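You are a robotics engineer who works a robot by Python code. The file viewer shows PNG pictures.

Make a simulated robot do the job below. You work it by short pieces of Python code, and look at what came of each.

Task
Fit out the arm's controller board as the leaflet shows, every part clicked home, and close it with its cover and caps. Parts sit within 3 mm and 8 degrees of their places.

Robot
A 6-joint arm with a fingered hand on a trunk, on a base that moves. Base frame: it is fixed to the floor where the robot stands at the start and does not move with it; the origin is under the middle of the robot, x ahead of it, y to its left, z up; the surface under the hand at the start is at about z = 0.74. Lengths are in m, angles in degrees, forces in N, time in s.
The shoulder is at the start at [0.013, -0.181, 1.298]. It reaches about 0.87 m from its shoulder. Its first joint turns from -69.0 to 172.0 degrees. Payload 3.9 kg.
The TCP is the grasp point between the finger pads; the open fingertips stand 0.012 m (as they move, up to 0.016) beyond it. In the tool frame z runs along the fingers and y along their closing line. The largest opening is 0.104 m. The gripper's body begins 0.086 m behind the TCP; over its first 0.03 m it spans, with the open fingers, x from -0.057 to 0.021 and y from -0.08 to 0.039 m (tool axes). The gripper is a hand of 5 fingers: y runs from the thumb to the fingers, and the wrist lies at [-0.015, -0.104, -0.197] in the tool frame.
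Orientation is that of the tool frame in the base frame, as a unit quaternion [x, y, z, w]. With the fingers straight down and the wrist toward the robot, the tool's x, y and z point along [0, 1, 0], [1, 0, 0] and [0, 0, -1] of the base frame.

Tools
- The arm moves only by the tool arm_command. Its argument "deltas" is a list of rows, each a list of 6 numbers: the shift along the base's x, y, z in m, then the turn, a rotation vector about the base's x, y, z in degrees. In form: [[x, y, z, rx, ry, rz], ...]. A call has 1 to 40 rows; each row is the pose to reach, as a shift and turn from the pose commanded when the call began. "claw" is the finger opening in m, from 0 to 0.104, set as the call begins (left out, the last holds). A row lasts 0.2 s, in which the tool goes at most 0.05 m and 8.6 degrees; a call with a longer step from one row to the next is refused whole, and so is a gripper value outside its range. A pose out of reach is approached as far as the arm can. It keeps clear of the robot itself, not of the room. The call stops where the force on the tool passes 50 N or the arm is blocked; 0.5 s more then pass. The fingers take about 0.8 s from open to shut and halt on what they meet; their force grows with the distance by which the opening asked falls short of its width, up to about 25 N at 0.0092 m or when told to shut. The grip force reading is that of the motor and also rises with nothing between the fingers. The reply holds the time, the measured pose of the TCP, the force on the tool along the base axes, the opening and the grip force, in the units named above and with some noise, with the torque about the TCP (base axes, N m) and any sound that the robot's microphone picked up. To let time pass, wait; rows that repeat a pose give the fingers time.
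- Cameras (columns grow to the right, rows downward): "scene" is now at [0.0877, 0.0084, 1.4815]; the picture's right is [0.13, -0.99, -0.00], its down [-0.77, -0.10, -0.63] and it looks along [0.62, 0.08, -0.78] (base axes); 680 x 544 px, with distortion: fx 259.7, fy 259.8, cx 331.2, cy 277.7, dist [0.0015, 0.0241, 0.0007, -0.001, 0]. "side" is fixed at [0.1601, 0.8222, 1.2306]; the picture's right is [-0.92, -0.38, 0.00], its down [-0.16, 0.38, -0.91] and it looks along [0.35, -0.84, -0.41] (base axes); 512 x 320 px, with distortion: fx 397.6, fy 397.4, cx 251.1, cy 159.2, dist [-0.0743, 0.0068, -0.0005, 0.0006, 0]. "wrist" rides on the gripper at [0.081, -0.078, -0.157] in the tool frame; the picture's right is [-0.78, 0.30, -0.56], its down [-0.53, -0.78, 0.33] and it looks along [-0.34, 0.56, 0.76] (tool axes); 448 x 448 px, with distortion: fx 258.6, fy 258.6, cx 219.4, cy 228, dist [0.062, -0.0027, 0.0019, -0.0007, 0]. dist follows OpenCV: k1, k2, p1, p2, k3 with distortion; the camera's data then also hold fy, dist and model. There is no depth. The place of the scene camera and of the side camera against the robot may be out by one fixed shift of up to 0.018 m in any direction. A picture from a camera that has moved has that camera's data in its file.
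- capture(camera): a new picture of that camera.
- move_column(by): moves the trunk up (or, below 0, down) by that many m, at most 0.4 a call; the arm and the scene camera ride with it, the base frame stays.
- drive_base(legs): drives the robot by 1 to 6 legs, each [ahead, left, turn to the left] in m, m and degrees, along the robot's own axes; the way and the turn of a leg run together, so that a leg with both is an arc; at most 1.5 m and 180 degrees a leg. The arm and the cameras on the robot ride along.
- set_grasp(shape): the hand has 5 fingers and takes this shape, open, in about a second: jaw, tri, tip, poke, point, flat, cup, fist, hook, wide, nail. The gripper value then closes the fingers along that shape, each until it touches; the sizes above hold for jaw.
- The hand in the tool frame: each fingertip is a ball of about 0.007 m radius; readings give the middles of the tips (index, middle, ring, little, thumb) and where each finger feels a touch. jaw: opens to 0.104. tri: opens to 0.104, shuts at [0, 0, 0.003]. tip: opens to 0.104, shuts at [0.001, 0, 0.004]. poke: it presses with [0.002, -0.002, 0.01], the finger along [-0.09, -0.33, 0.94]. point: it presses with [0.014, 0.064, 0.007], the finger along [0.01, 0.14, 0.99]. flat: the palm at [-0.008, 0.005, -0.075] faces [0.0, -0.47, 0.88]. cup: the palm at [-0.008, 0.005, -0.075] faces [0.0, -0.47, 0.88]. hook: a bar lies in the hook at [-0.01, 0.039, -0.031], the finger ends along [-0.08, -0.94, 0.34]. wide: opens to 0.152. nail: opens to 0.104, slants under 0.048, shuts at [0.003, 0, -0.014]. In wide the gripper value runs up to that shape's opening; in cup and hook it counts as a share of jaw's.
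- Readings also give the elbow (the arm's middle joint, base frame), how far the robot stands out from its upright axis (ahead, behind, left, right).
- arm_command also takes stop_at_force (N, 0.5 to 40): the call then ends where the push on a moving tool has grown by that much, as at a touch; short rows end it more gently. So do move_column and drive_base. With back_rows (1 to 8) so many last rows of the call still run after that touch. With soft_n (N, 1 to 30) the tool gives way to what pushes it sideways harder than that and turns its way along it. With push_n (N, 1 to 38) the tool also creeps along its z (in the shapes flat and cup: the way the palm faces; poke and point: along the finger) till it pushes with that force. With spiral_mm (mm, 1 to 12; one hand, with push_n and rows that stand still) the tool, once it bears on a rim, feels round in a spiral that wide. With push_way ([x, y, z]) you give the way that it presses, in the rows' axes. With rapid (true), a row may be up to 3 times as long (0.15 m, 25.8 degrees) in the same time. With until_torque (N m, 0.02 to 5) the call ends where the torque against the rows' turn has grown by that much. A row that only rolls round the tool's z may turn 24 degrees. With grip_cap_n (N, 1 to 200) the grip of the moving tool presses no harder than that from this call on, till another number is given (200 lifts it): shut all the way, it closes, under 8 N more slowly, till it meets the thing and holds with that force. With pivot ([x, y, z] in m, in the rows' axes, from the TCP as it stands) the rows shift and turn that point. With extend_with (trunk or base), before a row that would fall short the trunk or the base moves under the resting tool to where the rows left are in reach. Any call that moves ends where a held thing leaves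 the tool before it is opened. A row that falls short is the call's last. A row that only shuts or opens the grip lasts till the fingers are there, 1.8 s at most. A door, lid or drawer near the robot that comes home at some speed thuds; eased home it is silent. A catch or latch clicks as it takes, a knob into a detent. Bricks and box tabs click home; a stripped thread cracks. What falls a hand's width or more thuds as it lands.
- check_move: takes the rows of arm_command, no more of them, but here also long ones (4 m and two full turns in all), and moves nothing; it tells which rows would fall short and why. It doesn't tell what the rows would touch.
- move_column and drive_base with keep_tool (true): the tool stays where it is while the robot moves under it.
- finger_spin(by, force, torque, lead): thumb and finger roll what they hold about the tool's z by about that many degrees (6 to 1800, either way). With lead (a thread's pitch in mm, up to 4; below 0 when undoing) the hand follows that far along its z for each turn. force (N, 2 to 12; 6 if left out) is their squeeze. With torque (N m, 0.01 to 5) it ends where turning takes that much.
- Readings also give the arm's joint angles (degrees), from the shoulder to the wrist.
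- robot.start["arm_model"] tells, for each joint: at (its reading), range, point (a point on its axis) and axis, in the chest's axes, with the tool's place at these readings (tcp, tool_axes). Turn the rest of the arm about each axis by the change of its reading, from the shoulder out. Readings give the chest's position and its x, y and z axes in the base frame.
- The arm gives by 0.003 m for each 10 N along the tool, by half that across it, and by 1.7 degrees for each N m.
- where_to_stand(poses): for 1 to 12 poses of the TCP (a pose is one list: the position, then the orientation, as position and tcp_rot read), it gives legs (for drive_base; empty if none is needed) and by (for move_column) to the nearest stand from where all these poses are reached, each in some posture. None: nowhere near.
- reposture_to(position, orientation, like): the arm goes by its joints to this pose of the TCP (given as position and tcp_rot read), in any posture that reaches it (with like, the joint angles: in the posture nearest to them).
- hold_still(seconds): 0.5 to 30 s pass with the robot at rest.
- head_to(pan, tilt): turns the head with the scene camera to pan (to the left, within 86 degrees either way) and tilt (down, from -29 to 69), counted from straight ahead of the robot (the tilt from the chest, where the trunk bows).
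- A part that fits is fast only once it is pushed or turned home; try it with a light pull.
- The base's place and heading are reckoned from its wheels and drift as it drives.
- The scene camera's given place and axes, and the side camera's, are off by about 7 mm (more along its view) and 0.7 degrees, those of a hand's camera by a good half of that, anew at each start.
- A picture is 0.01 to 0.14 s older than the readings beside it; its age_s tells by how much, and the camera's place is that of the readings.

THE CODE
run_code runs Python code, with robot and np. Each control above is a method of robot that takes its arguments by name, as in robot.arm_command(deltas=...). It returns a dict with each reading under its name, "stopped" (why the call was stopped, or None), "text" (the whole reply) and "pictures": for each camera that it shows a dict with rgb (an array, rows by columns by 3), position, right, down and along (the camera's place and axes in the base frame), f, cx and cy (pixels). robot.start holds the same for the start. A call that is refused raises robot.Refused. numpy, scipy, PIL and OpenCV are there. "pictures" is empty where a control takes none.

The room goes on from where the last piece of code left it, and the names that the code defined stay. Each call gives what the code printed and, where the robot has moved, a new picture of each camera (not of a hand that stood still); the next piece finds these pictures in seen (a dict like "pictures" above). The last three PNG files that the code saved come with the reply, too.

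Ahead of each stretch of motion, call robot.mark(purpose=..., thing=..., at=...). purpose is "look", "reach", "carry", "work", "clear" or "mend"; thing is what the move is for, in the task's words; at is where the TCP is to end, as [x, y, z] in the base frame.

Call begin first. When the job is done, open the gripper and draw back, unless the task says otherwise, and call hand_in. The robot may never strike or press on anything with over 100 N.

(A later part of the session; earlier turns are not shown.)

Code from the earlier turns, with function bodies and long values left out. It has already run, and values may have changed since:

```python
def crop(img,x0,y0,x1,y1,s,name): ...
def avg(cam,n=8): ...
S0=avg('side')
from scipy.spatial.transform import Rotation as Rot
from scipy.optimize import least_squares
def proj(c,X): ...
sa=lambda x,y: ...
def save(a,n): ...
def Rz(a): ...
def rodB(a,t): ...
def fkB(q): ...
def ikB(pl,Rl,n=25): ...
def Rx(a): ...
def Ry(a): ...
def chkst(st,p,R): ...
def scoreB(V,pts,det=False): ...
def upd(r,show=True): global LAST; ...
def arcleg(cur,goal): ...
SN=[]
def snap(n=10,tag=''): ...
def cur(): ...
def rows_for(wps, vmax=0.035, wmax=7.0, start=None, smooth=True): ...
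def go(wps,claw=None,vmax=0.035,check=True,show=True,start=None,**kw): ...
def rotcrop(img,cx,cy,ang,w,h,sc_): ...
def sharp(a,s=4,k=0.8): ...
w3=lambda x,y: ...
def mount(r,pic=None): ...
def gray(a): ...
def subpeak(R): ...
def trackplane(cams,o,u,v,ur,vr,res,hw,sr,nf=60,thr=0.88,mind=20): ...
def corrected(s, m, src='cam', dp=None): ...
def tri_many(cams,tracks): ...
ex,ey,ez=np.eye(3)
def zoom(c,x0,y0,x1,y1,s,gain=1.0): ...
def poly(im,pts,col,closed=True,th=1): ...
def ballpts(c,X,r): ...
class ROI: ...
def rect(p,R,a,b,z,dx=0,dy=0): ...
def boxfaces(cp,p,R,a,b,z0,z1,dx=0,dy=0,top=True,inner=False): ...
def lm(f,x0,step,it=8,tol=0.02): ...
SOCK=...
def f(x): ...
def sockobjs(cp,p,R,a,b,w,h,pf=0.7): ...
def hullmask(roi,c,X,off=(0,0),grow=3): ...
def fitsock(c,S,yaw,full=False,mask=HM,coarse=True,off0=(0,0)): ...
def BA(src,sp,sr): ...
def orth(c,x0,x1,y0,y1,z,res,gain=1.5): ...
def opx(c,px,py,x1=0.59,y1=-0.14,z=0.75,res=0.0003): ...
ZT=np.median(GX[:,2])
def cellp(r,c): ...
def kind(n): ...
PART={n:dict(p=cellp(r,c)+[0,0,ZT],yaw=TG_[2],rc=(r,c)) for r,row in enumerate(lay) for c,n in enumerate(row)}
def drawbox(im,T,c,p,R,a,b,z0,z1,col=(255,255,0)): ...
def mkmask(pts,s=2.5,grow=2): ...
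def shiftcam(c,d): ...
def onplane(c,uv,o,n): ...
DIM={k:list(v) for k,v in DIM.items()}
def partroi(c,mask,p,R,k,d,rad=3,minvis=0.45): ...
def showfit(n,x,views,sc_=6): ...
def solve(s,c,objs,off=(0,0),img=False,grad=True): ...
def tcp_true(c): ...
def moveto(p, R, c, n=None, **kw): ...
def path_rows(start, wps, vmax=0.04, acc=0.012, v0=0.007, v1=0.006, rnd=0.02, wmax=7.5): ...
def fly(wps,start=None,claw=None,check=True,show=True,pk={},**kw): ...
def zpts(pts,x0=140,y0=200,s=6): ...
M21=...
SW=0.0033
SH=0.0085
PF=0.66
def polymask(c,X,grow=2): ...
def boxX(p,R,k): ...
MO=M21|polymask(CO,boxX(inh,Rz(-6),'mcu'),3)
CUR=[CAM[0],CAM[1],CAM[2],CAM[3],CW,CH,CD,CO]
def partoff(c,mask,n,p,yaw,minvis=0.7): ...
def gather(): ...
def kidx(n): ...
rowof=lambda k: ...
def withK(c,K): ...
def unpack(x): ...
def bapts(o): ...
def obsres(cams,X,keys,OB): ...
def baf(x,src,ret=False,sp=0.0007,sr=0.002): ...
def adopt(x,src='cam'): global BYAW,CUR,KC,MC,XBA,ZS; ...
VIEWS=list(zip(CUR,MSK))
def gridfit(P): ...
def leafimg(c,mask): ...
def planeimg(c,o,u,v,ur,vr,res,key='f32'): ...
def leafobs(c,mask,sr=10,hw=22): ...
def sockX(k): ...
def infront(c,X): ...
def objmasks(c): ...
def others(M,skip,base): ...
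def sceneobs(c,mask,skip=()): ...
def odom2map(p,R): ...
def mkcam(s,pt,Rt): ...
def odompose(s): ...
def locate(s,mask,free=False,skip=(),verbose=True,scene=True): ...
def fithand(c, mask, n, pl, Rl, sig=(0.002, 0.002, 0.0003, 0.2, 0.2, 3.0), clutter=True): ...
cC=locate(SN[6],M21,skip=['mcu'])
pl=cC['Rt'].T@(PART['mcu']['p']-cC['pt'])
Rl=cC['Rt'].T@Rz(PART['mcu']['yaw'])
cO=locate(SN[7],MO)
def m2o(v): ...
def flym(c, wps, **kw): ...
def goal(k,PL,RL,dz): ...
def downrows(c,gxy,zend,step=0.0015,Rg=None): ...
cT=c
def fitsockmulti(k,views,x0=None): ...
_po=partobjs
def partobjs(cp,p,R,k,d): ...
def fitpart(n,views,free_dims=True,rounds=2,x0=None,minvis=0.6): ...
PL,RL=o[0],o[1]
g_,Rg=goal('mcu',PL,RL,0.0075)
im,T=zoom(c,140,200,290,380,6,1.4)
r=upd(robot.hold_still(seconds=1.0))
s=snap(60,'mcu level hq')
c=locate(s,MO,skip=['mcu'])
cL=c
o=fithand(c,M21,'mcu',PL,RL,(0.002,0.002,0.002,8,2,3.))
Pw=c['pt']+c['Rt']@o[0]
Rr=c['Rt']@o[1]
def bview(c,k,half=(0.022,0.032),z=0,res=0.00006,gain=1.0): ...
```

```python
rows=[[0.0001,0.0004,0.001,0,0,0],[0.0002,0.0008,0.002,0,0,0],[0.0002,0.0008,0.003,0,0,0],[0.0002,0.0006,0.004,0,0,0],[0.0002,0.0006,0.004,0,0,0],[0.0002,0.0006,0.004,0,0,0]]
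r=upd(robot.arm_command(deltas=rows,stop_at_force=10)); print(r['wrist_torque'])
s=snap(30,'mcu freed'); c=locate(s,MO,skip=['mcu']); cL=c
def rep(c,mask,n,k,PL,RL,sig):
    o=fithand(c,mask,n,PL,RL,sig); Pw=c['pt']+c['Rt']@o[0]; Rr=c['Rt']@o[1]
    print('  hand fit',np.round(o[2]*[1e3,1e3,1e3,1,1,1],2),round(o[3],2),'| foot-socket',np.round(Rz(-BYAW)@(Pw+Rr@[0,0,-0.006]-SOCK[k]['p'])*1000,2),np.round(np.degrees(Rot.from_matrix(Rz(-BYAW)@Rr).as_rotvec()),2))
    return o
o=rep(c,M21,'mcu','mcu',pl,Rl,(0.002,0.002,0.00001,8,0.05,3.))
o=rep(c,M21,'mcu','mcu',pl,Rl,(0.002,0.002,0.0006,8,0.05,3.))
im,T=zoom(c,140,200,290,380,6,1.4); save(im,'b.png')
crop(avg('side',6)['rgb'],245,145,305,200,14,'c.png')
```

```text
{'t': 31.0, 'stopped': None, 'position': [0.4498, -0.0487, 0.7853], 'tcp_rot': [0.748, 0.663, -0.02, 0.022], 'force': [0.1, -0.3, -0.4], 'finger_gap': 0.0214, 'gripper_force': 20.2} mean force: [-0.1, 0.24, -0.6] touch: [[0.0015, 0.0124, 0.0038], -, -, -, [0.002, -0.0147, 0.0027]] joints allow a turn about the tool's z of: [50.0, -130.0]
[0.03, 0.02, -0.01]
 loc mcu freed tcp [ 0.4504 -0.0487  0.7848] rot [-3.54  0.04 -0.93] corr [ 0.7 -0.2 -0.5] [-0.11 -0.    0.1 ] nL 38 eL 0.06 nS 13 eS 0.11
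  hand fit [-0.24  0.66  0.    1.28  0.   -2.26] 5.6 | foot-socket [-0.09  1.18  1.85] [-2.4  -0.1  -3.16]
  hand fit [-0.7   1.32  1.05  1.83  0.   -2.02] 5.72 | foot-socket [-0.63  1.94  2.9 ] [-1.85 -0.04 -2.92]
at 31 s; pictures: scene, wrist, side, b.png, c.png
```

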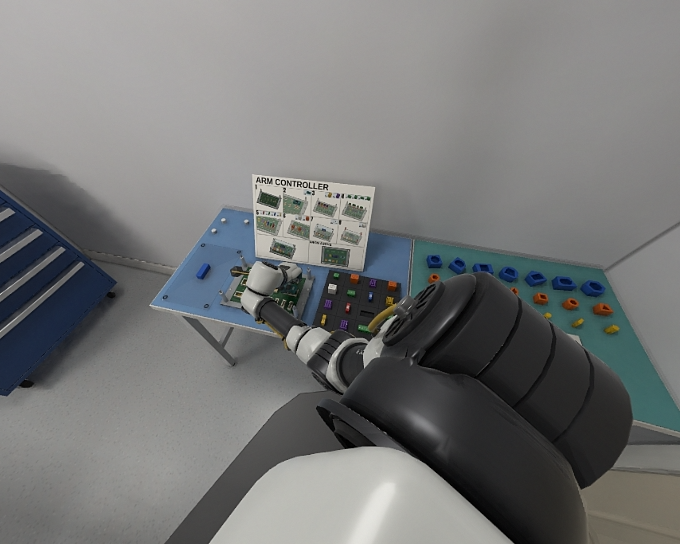

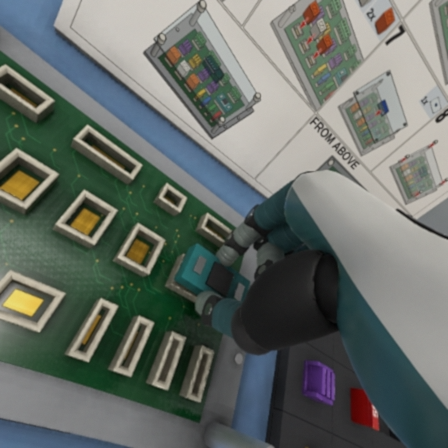

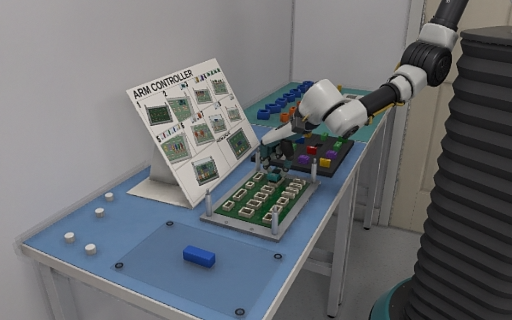

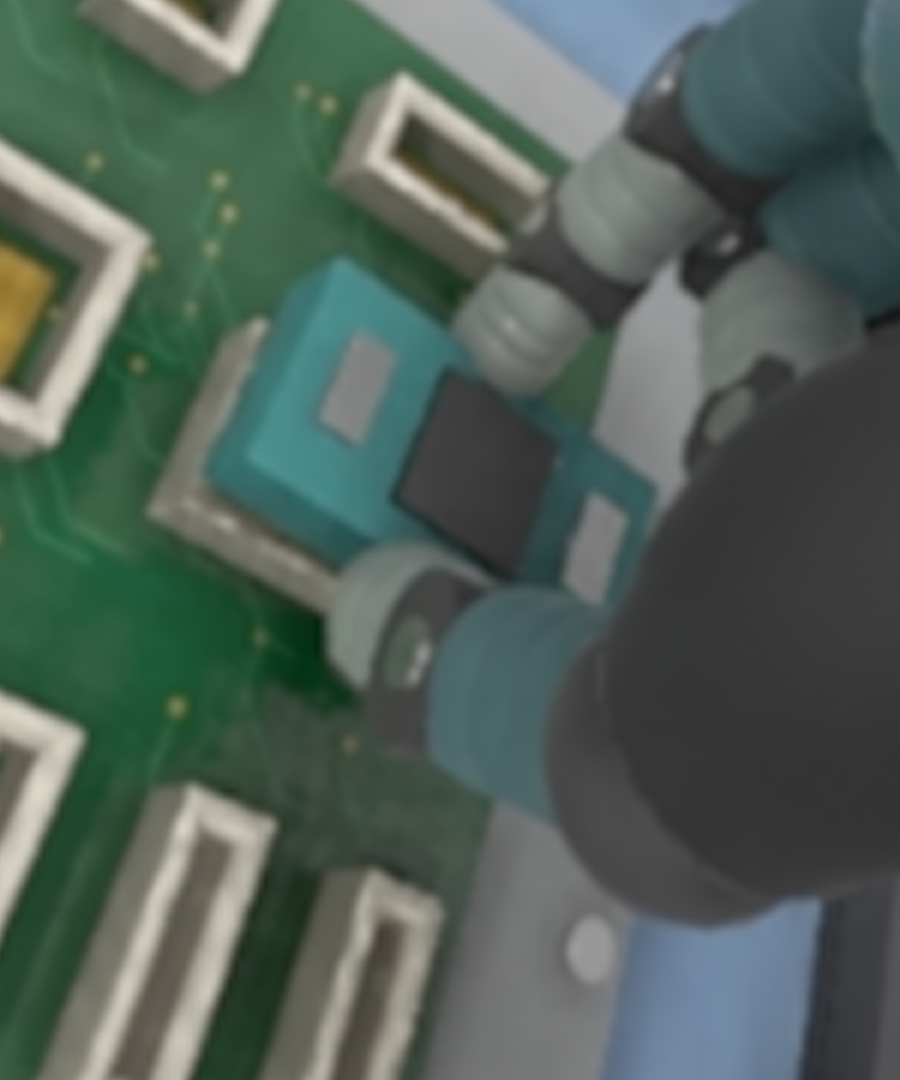

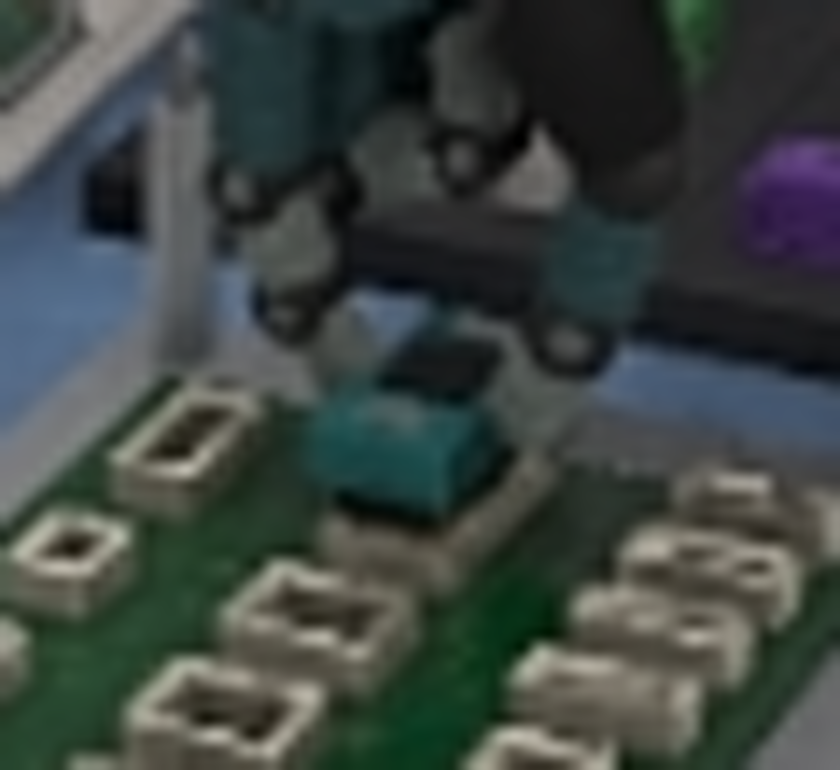

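```python
def avgf(cam,n=10):
    L=[robot.capture(camera=cam)['pictures'][cam] for i in range(n)]; q=dict(L[-1]); q['f32']=np.mean([p['rgb'].astype(np.float32) for p in L],0); q['rgb']=np.clip(q['f32']+.5,0,255).astype(np.uint8); return q
S0['f32']=S0['rgb'].astype(np.float32)
sa_pts={'t3':sa(542,771),'t5':sa(599,716),'t2':sa(649,671),'t4':sa(692,629),'d1':sa(632,802),'d4':sa(739,692),'mcu':sa(779,649)}
ob=[(SOCK[k]['p'],uv) for k,uv in sa_pts.items()]+[(cellp(1,0)+[0,0,ZT+0.03],sa(821,492)),(cellp(2,1)+[0,0,ZT+0.022],sa(958,487)),(cellp(3,0)+[0,0,ZT+0.022],sa(1026,547))]
X=np.array([o[0] for o in ob]); uv=np.array([o[1] for o in ob])
s_=least_squares(lambda d:np.r_[((proj(shiftcam(S0,d),X)-uv)/0.5).ravel(),d/[0.03,0.03,0.02,0.012,0.012,0.04]],np.zeros(6),x_scale=0.001); SC=shiftcam(S0,s_.x); print(s_.x,s_.fun[:-6].std()*0.5)
def sidesock(c,k,sig):
    S=SOCK[k]; X=sockX(k); r=ROI(c,X,pad=5,sig=sig); m=hullmask(r,c,X,grow=2)
    for kk in SOCK:
        if kk!=k: m=m*(1-hullmask(r,c,sockX(kk),grow=1))
    r.w=r.w*m; ob=sockobjs(c['position'],S['p'],Rz(BYAW),S['a']-0.0002,S['b']-0.0002,SW,SH,PF)[:2]
    return lm(lambda x:r.solve(c,ob,x,grad=False),[0,0],0.1)
def sidepart(c,n,sig):
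    P_=PART[n];k=kind(n); p=cellp(*P_['rc'])+[0,0,ZT]; R=Rz(-5.85); X=boxX(p,R,k); r=ROI(c,X,pad=5,sig=sig); m=hullmask(r,c,X,grow=2)
    for nn in PART:
        if nn!=n: m=m*(1-hullmask(r,c,boxX(cellp(*PART[nn]['rc'])+[0,0,ZT],R,kind(nn)),grow=1))
    r.w=r.w*m; ob=partobjs(c['position'],p,R,k,DIM[k]); return p+[0,0,0.01],lm(lambda x:r.solve(c,ob,x,grad=False),[0,0],0.1)
for sg in (0.45,0.6,0.75): print(sg,np.round([sidesock(SC,k,sg)[1] for k in ('d1','d2','d3','t5','mcu')],1))
for it in range(2):
    ob=[];nm=[]
    for k in ('t3','t5','t2','t4','d1','d2','d3','d4','mcu','r3','f1','f2','f3'):
        x,e=sidesock(SC,k,0.55); ob.append((SOCK[k]['p'],proj(SC,SOCK[k]['p'])+x)); nm.append(k)
    for n in ('relW','fusR','fusY','drvP2','drvP3','fusB','mcu','t5','relO1'):
        p,(x,e)=sidepart(SC,n,0.55); ob.append((p,proj(SC,p)+x)); nm.append('P'+n)
    X=np.array([o[0] for o in ob]); uv=np.array([o[1] for o in ob])
    s_=least_squares(lambda d:np.r_[((proj(shiftcam(S0,d),X)-uv)/0.1).ravel(),d/[0.03,0.03,0.02,0.012,0.012,0.04]],s_.x,x_scale=0.001,loss='soft_l1'); SC=shiftcam(S0,s_.x); DSIDE=s_.x.copy()
print(s_.x,dict(zip(nm,np.round(uv-proj(SC,X),2).tolist())))
```

```text
[ 0.0001 -0.0197 -0.0097  0.0056  0.0009 -0.0354] 0.2762453504433133
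0.45 [ 7.5  7.5  8.2 12.8 14.7]
0.6 [ 8.1  8.4  9.1 13.3 14.4]
0.75 [ 9.2  9.7 10.2 14.  14.1]
[ 0.0003 -0.0201 -0.0101  0.0055  0.0035 -0.0356] {'t3': [-0.02, 0.01], 't5': [-0.12, -0.0], 't2': [-0.04, 0.03], 't4': [0.22, -0.03], 'd1': [0.01, 0.08], 'd2': [-0.05, 0.09], 'd3': [-0.0, 0.06], 'd4': [0.14, 0.01], 'mcu': [0.44, -0.33], 'r3': [0.11, -0.02], 'f1': [-0.05, -0.06], 'f2': [-0.04, -0.13], 'f3': [-0.08, -0.05], 'PrelW': [-0.02, -0.22], 'PfusR': [0.2, 0.07], 'PfusY': [0.19, 0.03], 'PdrvP2': [-0.53, 0.14], 'PdrvP3': [-0.23, 0.05], 'PfusB': [-0.03, 0.05], 'Pmcu': [-0.02, 0.08], 'Pt5': [-0.01, -0.09], 'PrelO1': [0.08, -0.09]}
at 31 s; pictures: none, as the robot has not moved
```

```python
def sidecam(n=10):
    q=avgf('side',n); return shiftcam(q,DSIDE)
sc_=sidecam(16)
o=fithand(cL,M21,'mcu',pl,Rl,(0.002,0.002,0.00001,8,0.05,3.)); Pw=cL['pt']+cL['Rt']@o[0]; Rr=cL['Rt']@o[1]
im,T=zoom(sc_,255,158,295,192,26,1.3); im0=im.copy()
drawbox(im,T,sc_,Pw,Rr,0.0268,0.052,0.002,0.013); drawbox(im,T,sc_,Pw,Rr,0.0185,0.044,-0.006,0.002,(255,0,0)); S=SOCK['mcu']; drawbox(im,T,sc_,S['p'],Rz(BYAW),0.0252,0.0512,-SH,0,(0,255,255))
save(im,'a.png'); save(im0,'b.png'); save(o[4],'c.png')
```

```text
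at 31 s; pictures: a.png, b.png, c.png
```

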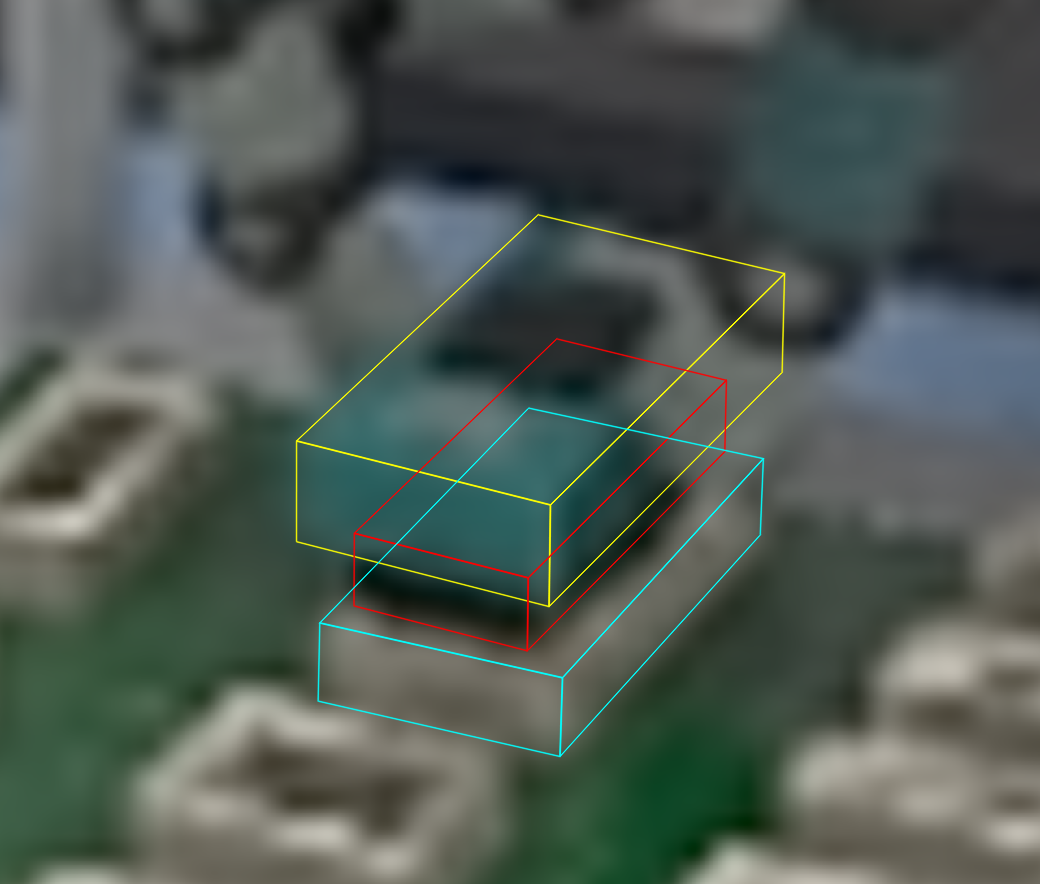

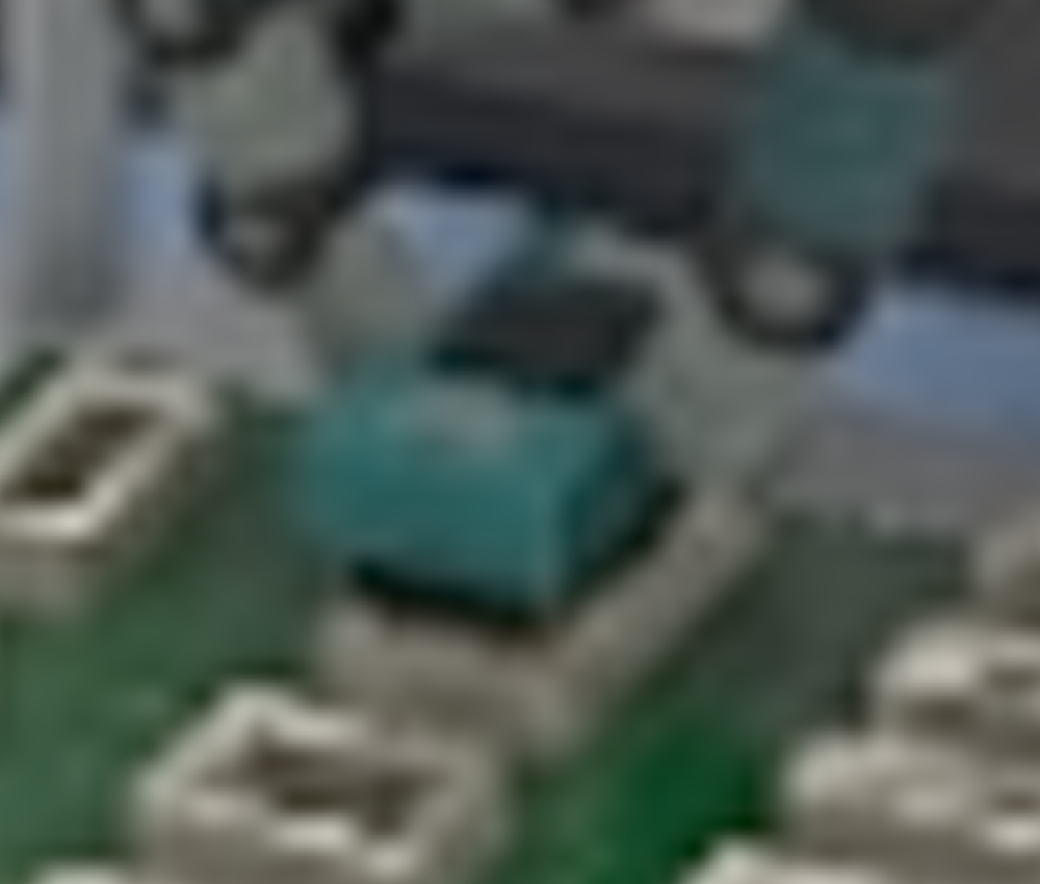

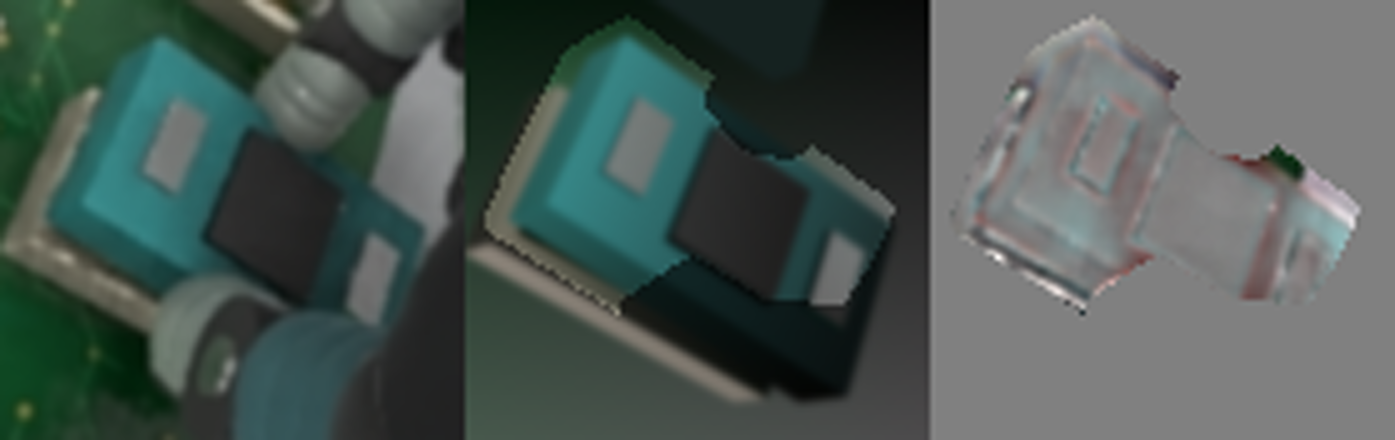

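```python
M21b=M21|np.roll(M21,(-1,-2),(0,1))
oA=fithand(cL,M21b,'mcu',pl,Rl,(0.002,0.002,0.00001,8,0.05,6.)); oB=fithand(cL,M21b,'mcu',pl,Rl,(0.002,0.002,0.0006,8,0.05,6.)); print(oA[2],oB[2])
PL,RL=oB[0],oB[1]
g_,Rg=goal('mcu',PL,RL,0.0085); print(g_,cL['pt'],np.degrees(Rot.from_matrix(Rg@cL['Rt'].T).as_rotvec()))
r=flym(cL,[(g_,Rg)],pk=dict(v0=0.002,acc=0.001,v1=0.002,vmax=0.005,wmax=3.0))
s=snap(24,'mcu square'); c=locate(s,MO,skip=['mcu']); cL=c
oA=rep(c,M21b,'mcu','mcu',pl,oB[1],(0.002,0.002,0.00001,8,0.05,6.))
oB=rep(c,M21b,'mcu','mcu',pl,oB[1],(0.002,0.002,0.0006,8,0.05,6.))
im,T=zoom(c,140,200,290,380,6,1.4); save(im,'b.png')
```

```text
[-0.0002  0.0007  0.      1.409  -0.0011 -1.9965] [-0.0006  0.0012  0.0009  1.7419  0.0021 -1.8934]
[ 0.4507 -0.0512  0.7846] [ 0.4504 -0.0487  0.7848] [ 1.9385 -0.138   2.7933]
{'t': 31.9, 'stopped': None, 'position': [0.4506, -0.0512, 0.7848], 'tcp_rot': [0.734, 0.679, -0.01, 0.012], 'force': [-0.2, 1.0, 0.2], 'finger_gap': 0.0214, 'gripper_force': 19.5} touch: [[0.0004, 0.0129, 0.004], -, -, -, [0.0013, -0.0145, 0.0035]] joints allow a turn about the tool's z of: [60.0, -130.0]
 loc mcu square tcp [ 0.4503 -0.0512  0.7849] rot [-1.91 -0.08  1.45] corr [ 0.3 -0.5 -0.2] [-0.14 -0.06  0.06] nL 39 eL 0.05 nS 13 eS 0.08
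  hand fit [-0.26  1.03  0.   -0.22 -0.   -0.09] 5.56 | foot-socket [-0.   -0.58  1.94] [-0.54  0.02 -0.5 ]
  hand fit [-0.79  1.74  1.31  0.36 -0.    0.06] 5.64 | foot-socket [-0.62  0.25  3.25] [ 0.05  0.08 -0.35]
at 32 s; pictures: scene, wrist, side, b.png
```

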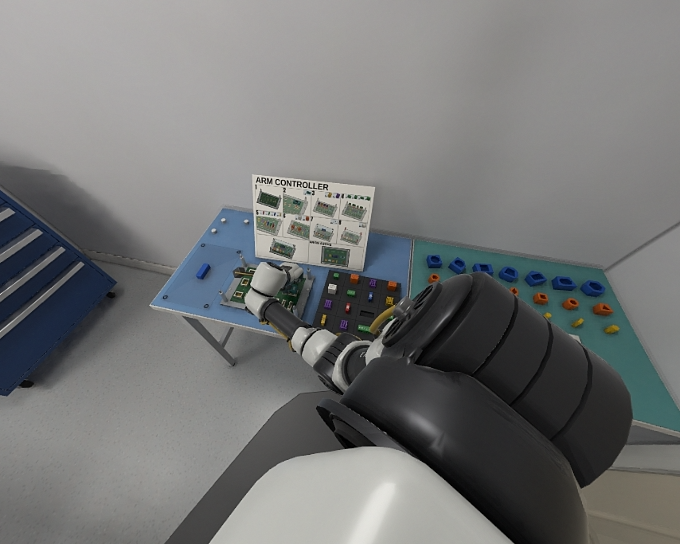

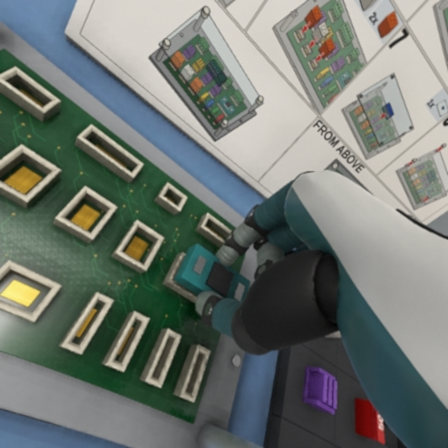

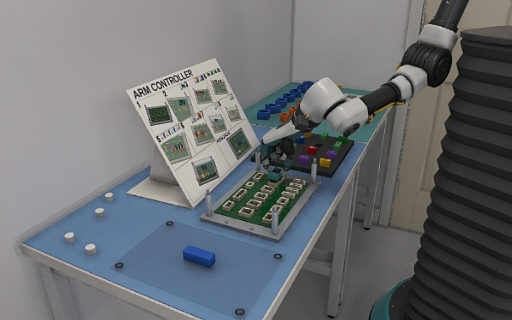

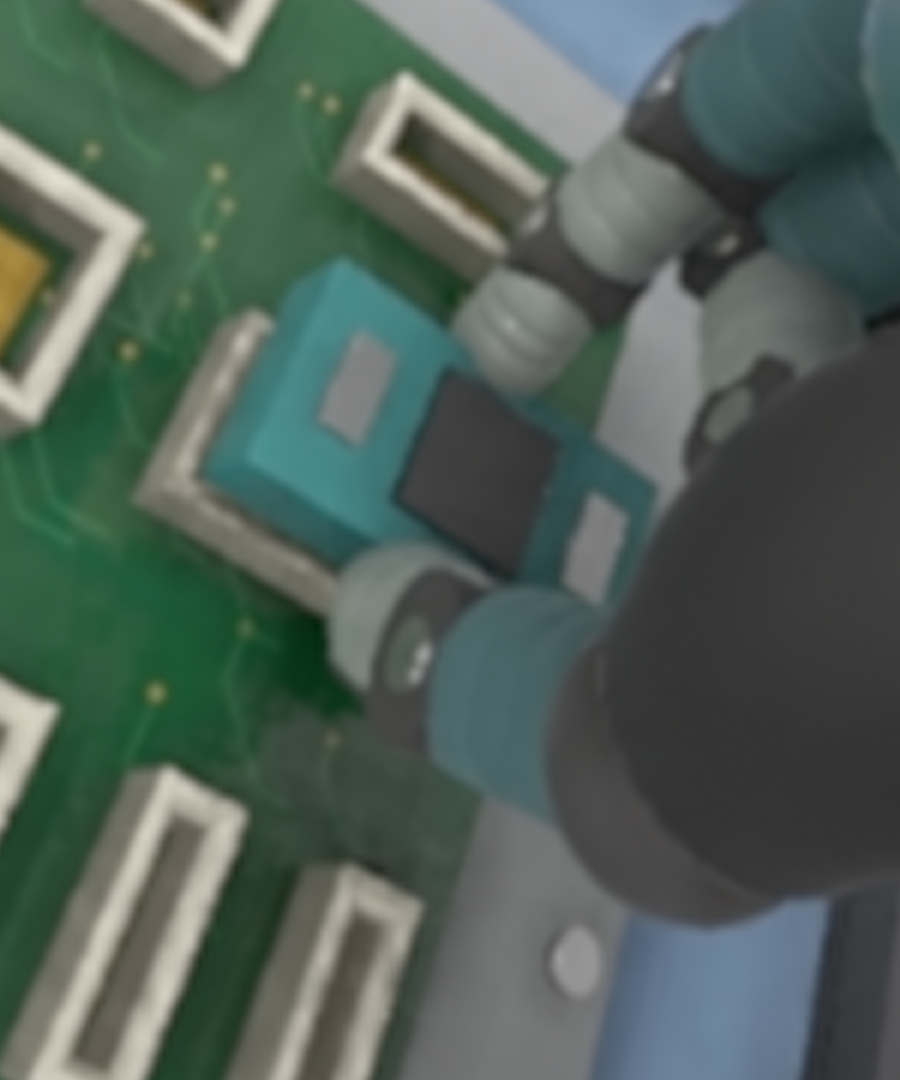

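```python
robot.mark(purpose='work',thing='controller module (step 2)',at=[0.4507,-0.0512,0.775])
r=upd(robot.arm_command(deltas=[[0.00045,-0.00005,-0.001*(i+1),0,0,0.4] for i in range(12)],stop_at_force=4)); print(r['wrist_torque'])
s=snap(24,'mcu in'); c=locate(s,MO,skip=['mcu']); cT=c
oA2=rep(c,M21b,'mcu','mcu',oA[0],oA[1],(0.002,0.002,0.00001,8,0.05,6.))
oB2=rep(c,M21b,'mcu','mcu',oA[0],oB[1],(0.002,0.002,0.0006,8,0.05,6.))
im,T=zoom(c,140,200,290,380,6,1.4); save(im,'b.png')
crop(avg('side',6)['rgb'],245,145,305,200,14,'c.png')
```

```text
{'t': 33.7, 'stopped': "stopped in row 6: the force on the tool changed by as much as was asked; the commanded pose now lies on the row's line, as far along as the tool got", 'position': [0.4502, -0.0519, 0.7823], 'tcp_rot': [0.731, 0.682, -0.011, 0.011], 'force': [-1.1, 0.9, 1.2], 'finger_gap': 0.0212, 'gripper_force': 20.0} touch: [[0.0003, 0.0131, 0.0042], -, -, -, [0.0008, -0.0138, 0.0029]] joints allow a turn about the tool's z of: [60.0, -130.0] stopped in row 6: the force on the tool changed by as much as was asked; the commanded pose now lies on the row's line, as far along as the tool got
[0.0, 0.02, 0.02]
 loc mcu in tcp [ 0.4508 -0.052   0.782 ] rot [-1.87 -0.    1.94] corr [ 0.4 -0.2  0.1] [-0.11 -0.07  0.07] nL 39 eL 0.05 nS 13 eS 0.12
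  hand fit [ 0.18 -0.61  0.   -0.88  0.01  2.07] 5.45 | foot-socket [ 0.9  -2.14 -0.95] [-1.39  0.02  2.05]
  hand fit [-0.48  0.21  1.32 -1.01  0.01  2.02] 5.42 | foot-socket [ 0.16 -1.37  0.37] [-0.94  0.09  2.16]
at 34 s; pictures: scene, wrist, side, b.png, c.png
```

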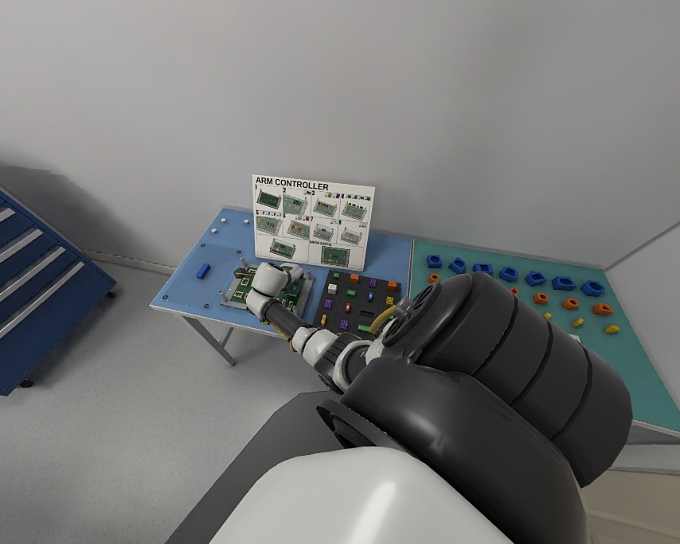

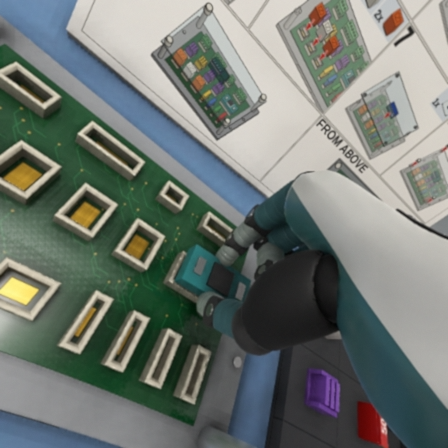

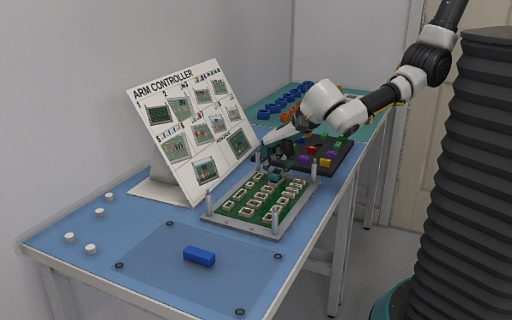

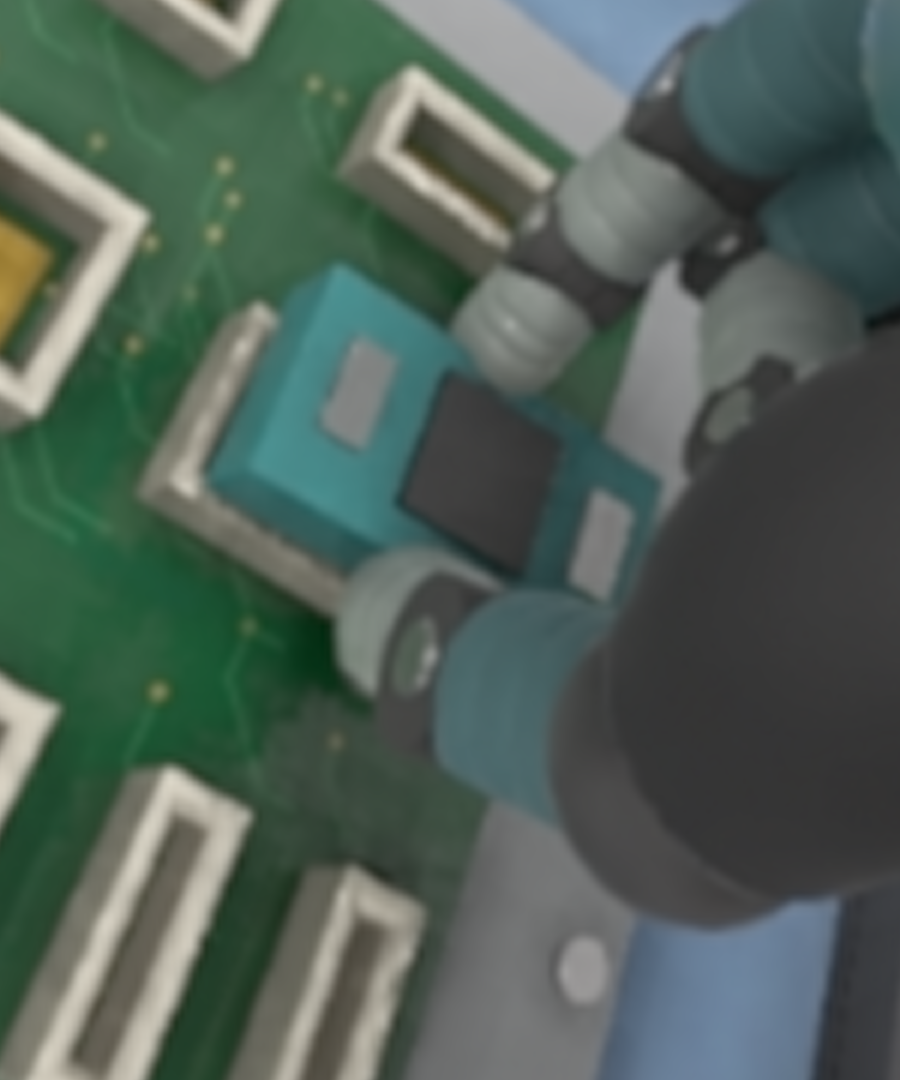

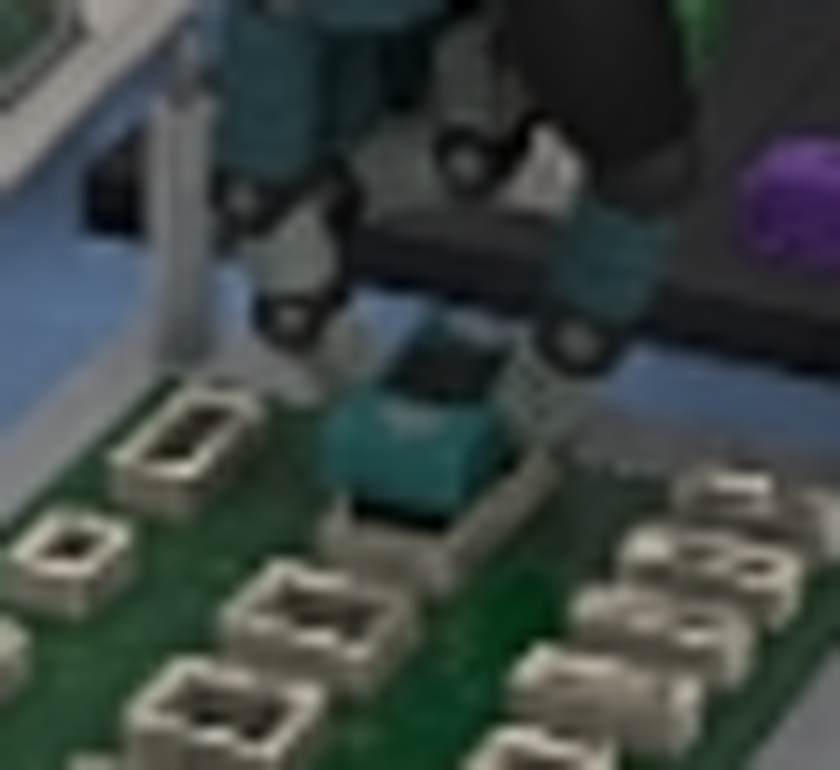

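```python
oA=rep(cT,M21,'mcu','mcu',pl,Rl,(0.002,0.002,0.00001,8,0.05,6.)); PL,RL=oA[0],oA[1]
def goalf(k,PL,RL,dz,bias=(0,0)):
    R=Rz(BYAW)@RL.T; return SOCK[k]['p']+Rz(BYAW)@[bias[0],bias[1],dz]-R@PL,R
g_,Rg=goalf('mcu',PL,RL,0.0062,(0.0005,-0.0009)); print(g_,cT['pt'],np.degrees(Rot.from_matrix(Rg@cT['Rt'].T).as_rotvec()))
robot.mark(purpose='mend',thing='controller module (step 2)',at=[float(v) for v in g_])
r=flym(cT,[(g_,Rg)],pk=dict(v0=0.002,acc=0.001,v1=0.002,vmax=0.005,wmax=3.0))
s=snap(24,'mcu square2'); c=locate(s,MO,skip=['mcu']); cL=c
oA=rep(c,M21,'mcu','mcu',pl,Rl,(0.002,0.002,0.00001,8,0.05,6.))
im,T=zoom(c,140,200,290,380,6,1.4); save(im,'b.png')
```

```text
hand fit [-0.1   0.03  0.    0.17  0.01 -0.24] 5.65 | foot-socket [ 0.92 -2.35 -0.95] [-1.84 -0.16  1.73]
[ 0.4506 -0.0511  0.7832] [ 0.4508 -0.052   0.782 ] [ 1.8451 -0.0254 -1.732 ]
{'t': 35.3, 'stopped': None, 'position': [0.45, -0.0504, 0.7828], 'tcp_rot': [0.74, 0.673, 0.003, 0.002], 'force': [-0.2, -0.8, -0.1], 'finger_gap': 0.0212, 'gripper_force': 20.3} touch: [[0.0003, 0.0131, 0.0043], -, -, -, [-0.0001, -0.0136, 0.0024]] joints allow a turn about the tool's z of: [60.0, -130.0]
 loc mcu square2 tcp [ 0.4507 -0.0508  0.7827] rot [ 0.04 -0.36  0.46] corr [ 0.2 -0.5 -0.1] [-0.03  0.04  0.05] nL 38 eL 0.06 nS 11 eS 0.11
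  hand fit [-0.07 -0.59  0.   -3.    0.01  0.81] 5.5 | foot-socket [ 0.88 -2.03 -0.34] [-3.05 -0.63  1.31]
at 35 s; pictures: scene, wrist, side, b.png
```

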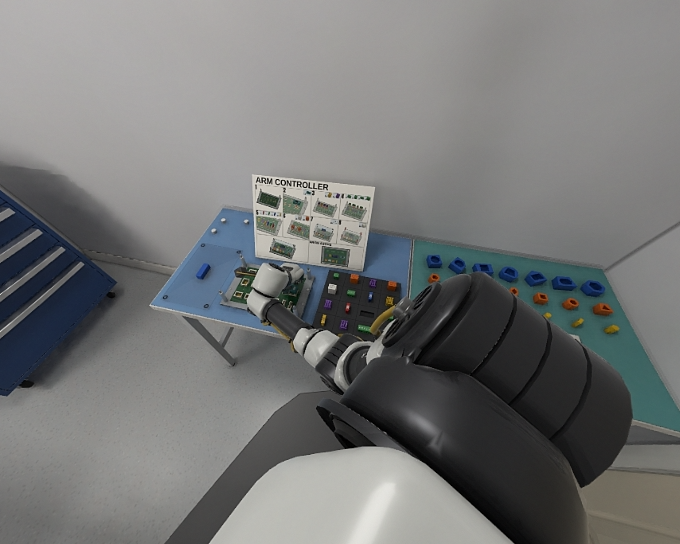

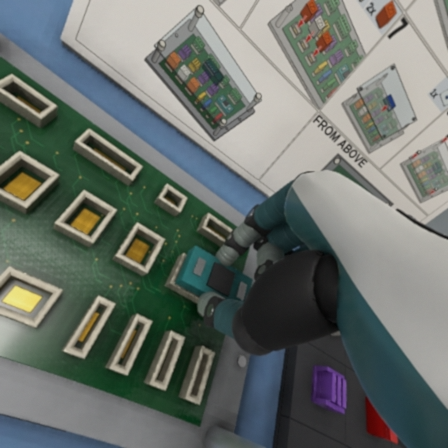

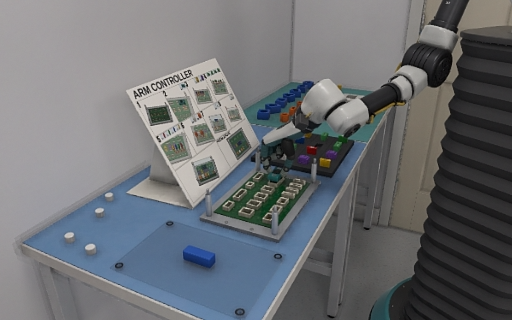

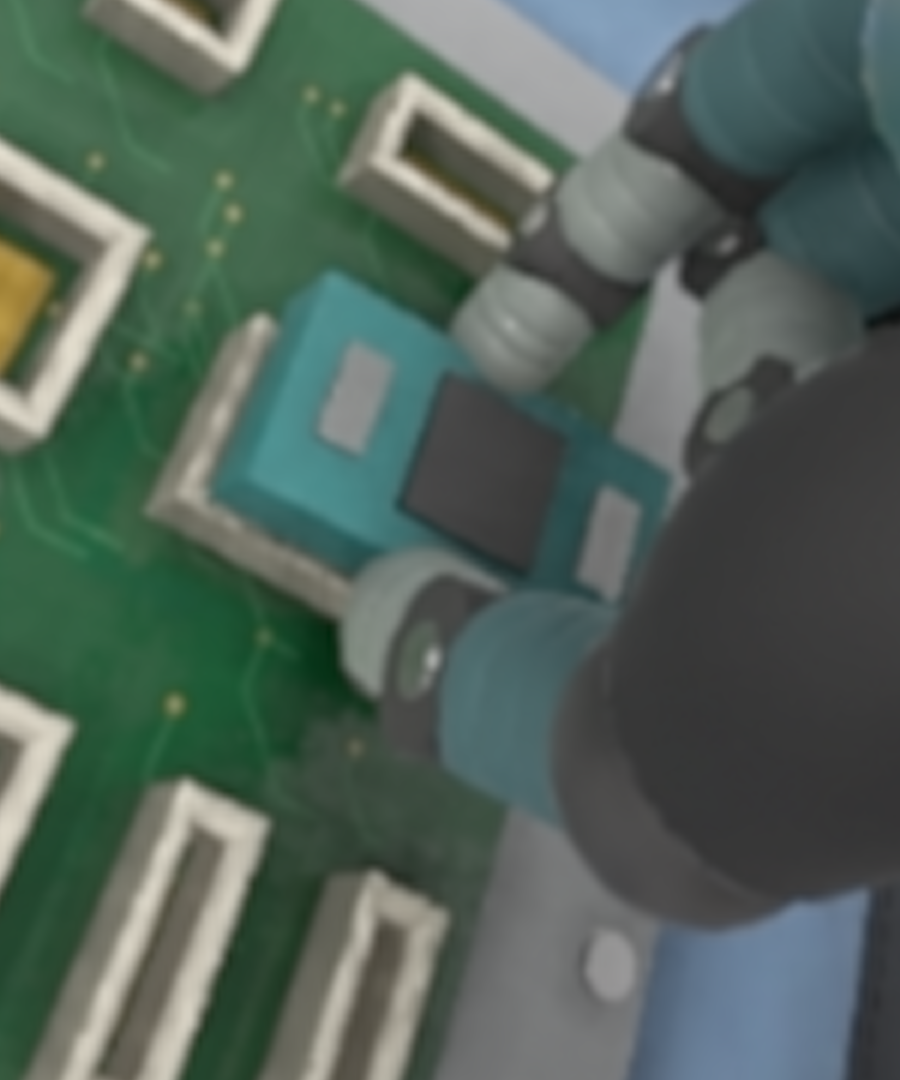

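```python
r=upd(robot.hold_still(seconds=2.0)); print(r['wrist_torque'])
s=snap(40,'mcu sq2 hq'); c=locate(s,MO,skip=['mcu']); cL=c
oA=rep(c,M21,'mcu','mcu',pl,Rl,(0.002,0.002,0.00001,8,0.05,6.))
oA=rep(c,M21,'mcu','mcu',pl,Rl,(0.002,0.002,0.001,8,5,6.))
sc_=sidecam(16); im,T=zoom(sc_,255,158,295,192,26,1.3)
Pw=c['pt']+c['Rt']@oA[0]; Rr=c['Rt']@oA[1]; save(im.copy(),'b.png')
tags={s_['tag']:s_ for s_ in SN}
row=[]
for tg in ('mcu over','mcu touch','mcu push','mcu freed','mcu in','mcu sq2 hq'):
    cc=locate(tags[tg],MO,skip=['mcu'],verbose=False,scene=False); row.append(sharp(bview(cc,'mcu',half=(0.024,0.033),res=0.00012,gain=1.5),8,0.7))
save(np.vstack([np.hstack(row[:2]),np.hstack(row[2:4]),np.hstack(row[4:])]),'a.png')
```

```text
{'t': 37.3, 'stopped': None, 'position': [0.45, -0.0503, 0.7829], 'tcp_rot': [0.74, 0.673, 0.003, 0.002], 'force': [-0.4, -0.6, -0.3], 'finger_gap': 0.0212, 'gripper_force': 20.1} mean force: [0.5, -0.96, -0.12] touch: [[0.0002, 0.0134, 0.0042], -, -, -, [0.0001, -0.0141, 0.0031]]
[0.04, 0.02, 0.01]
 loc mcu sq2 hq tcp [ 0.4507 -0.0506  0.7828] rot [ 0.05 -0.37  0.46] corr [ 0.2 -0.5 -0.1] [-0.03  0.03  0.05] nL 38 eL 0.05 nS 11 eS 0.13
  hand fit [-0.02 -0.23  0.   -1.45  0.01  1.51] 5.59 | foot-socket [ 0.79 -1.1  -0.25] [-1.5  -0.49  2.  ]
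  hand fit [-1.66  1.38  3.19 -0.69  2.72  1.06] 5.29 | foot-socket [-1.78  0.46  2.95] [-1.01  2.28  1.56]
at 37 s; pictures: scene, wrist, side, b.png, a.png
```

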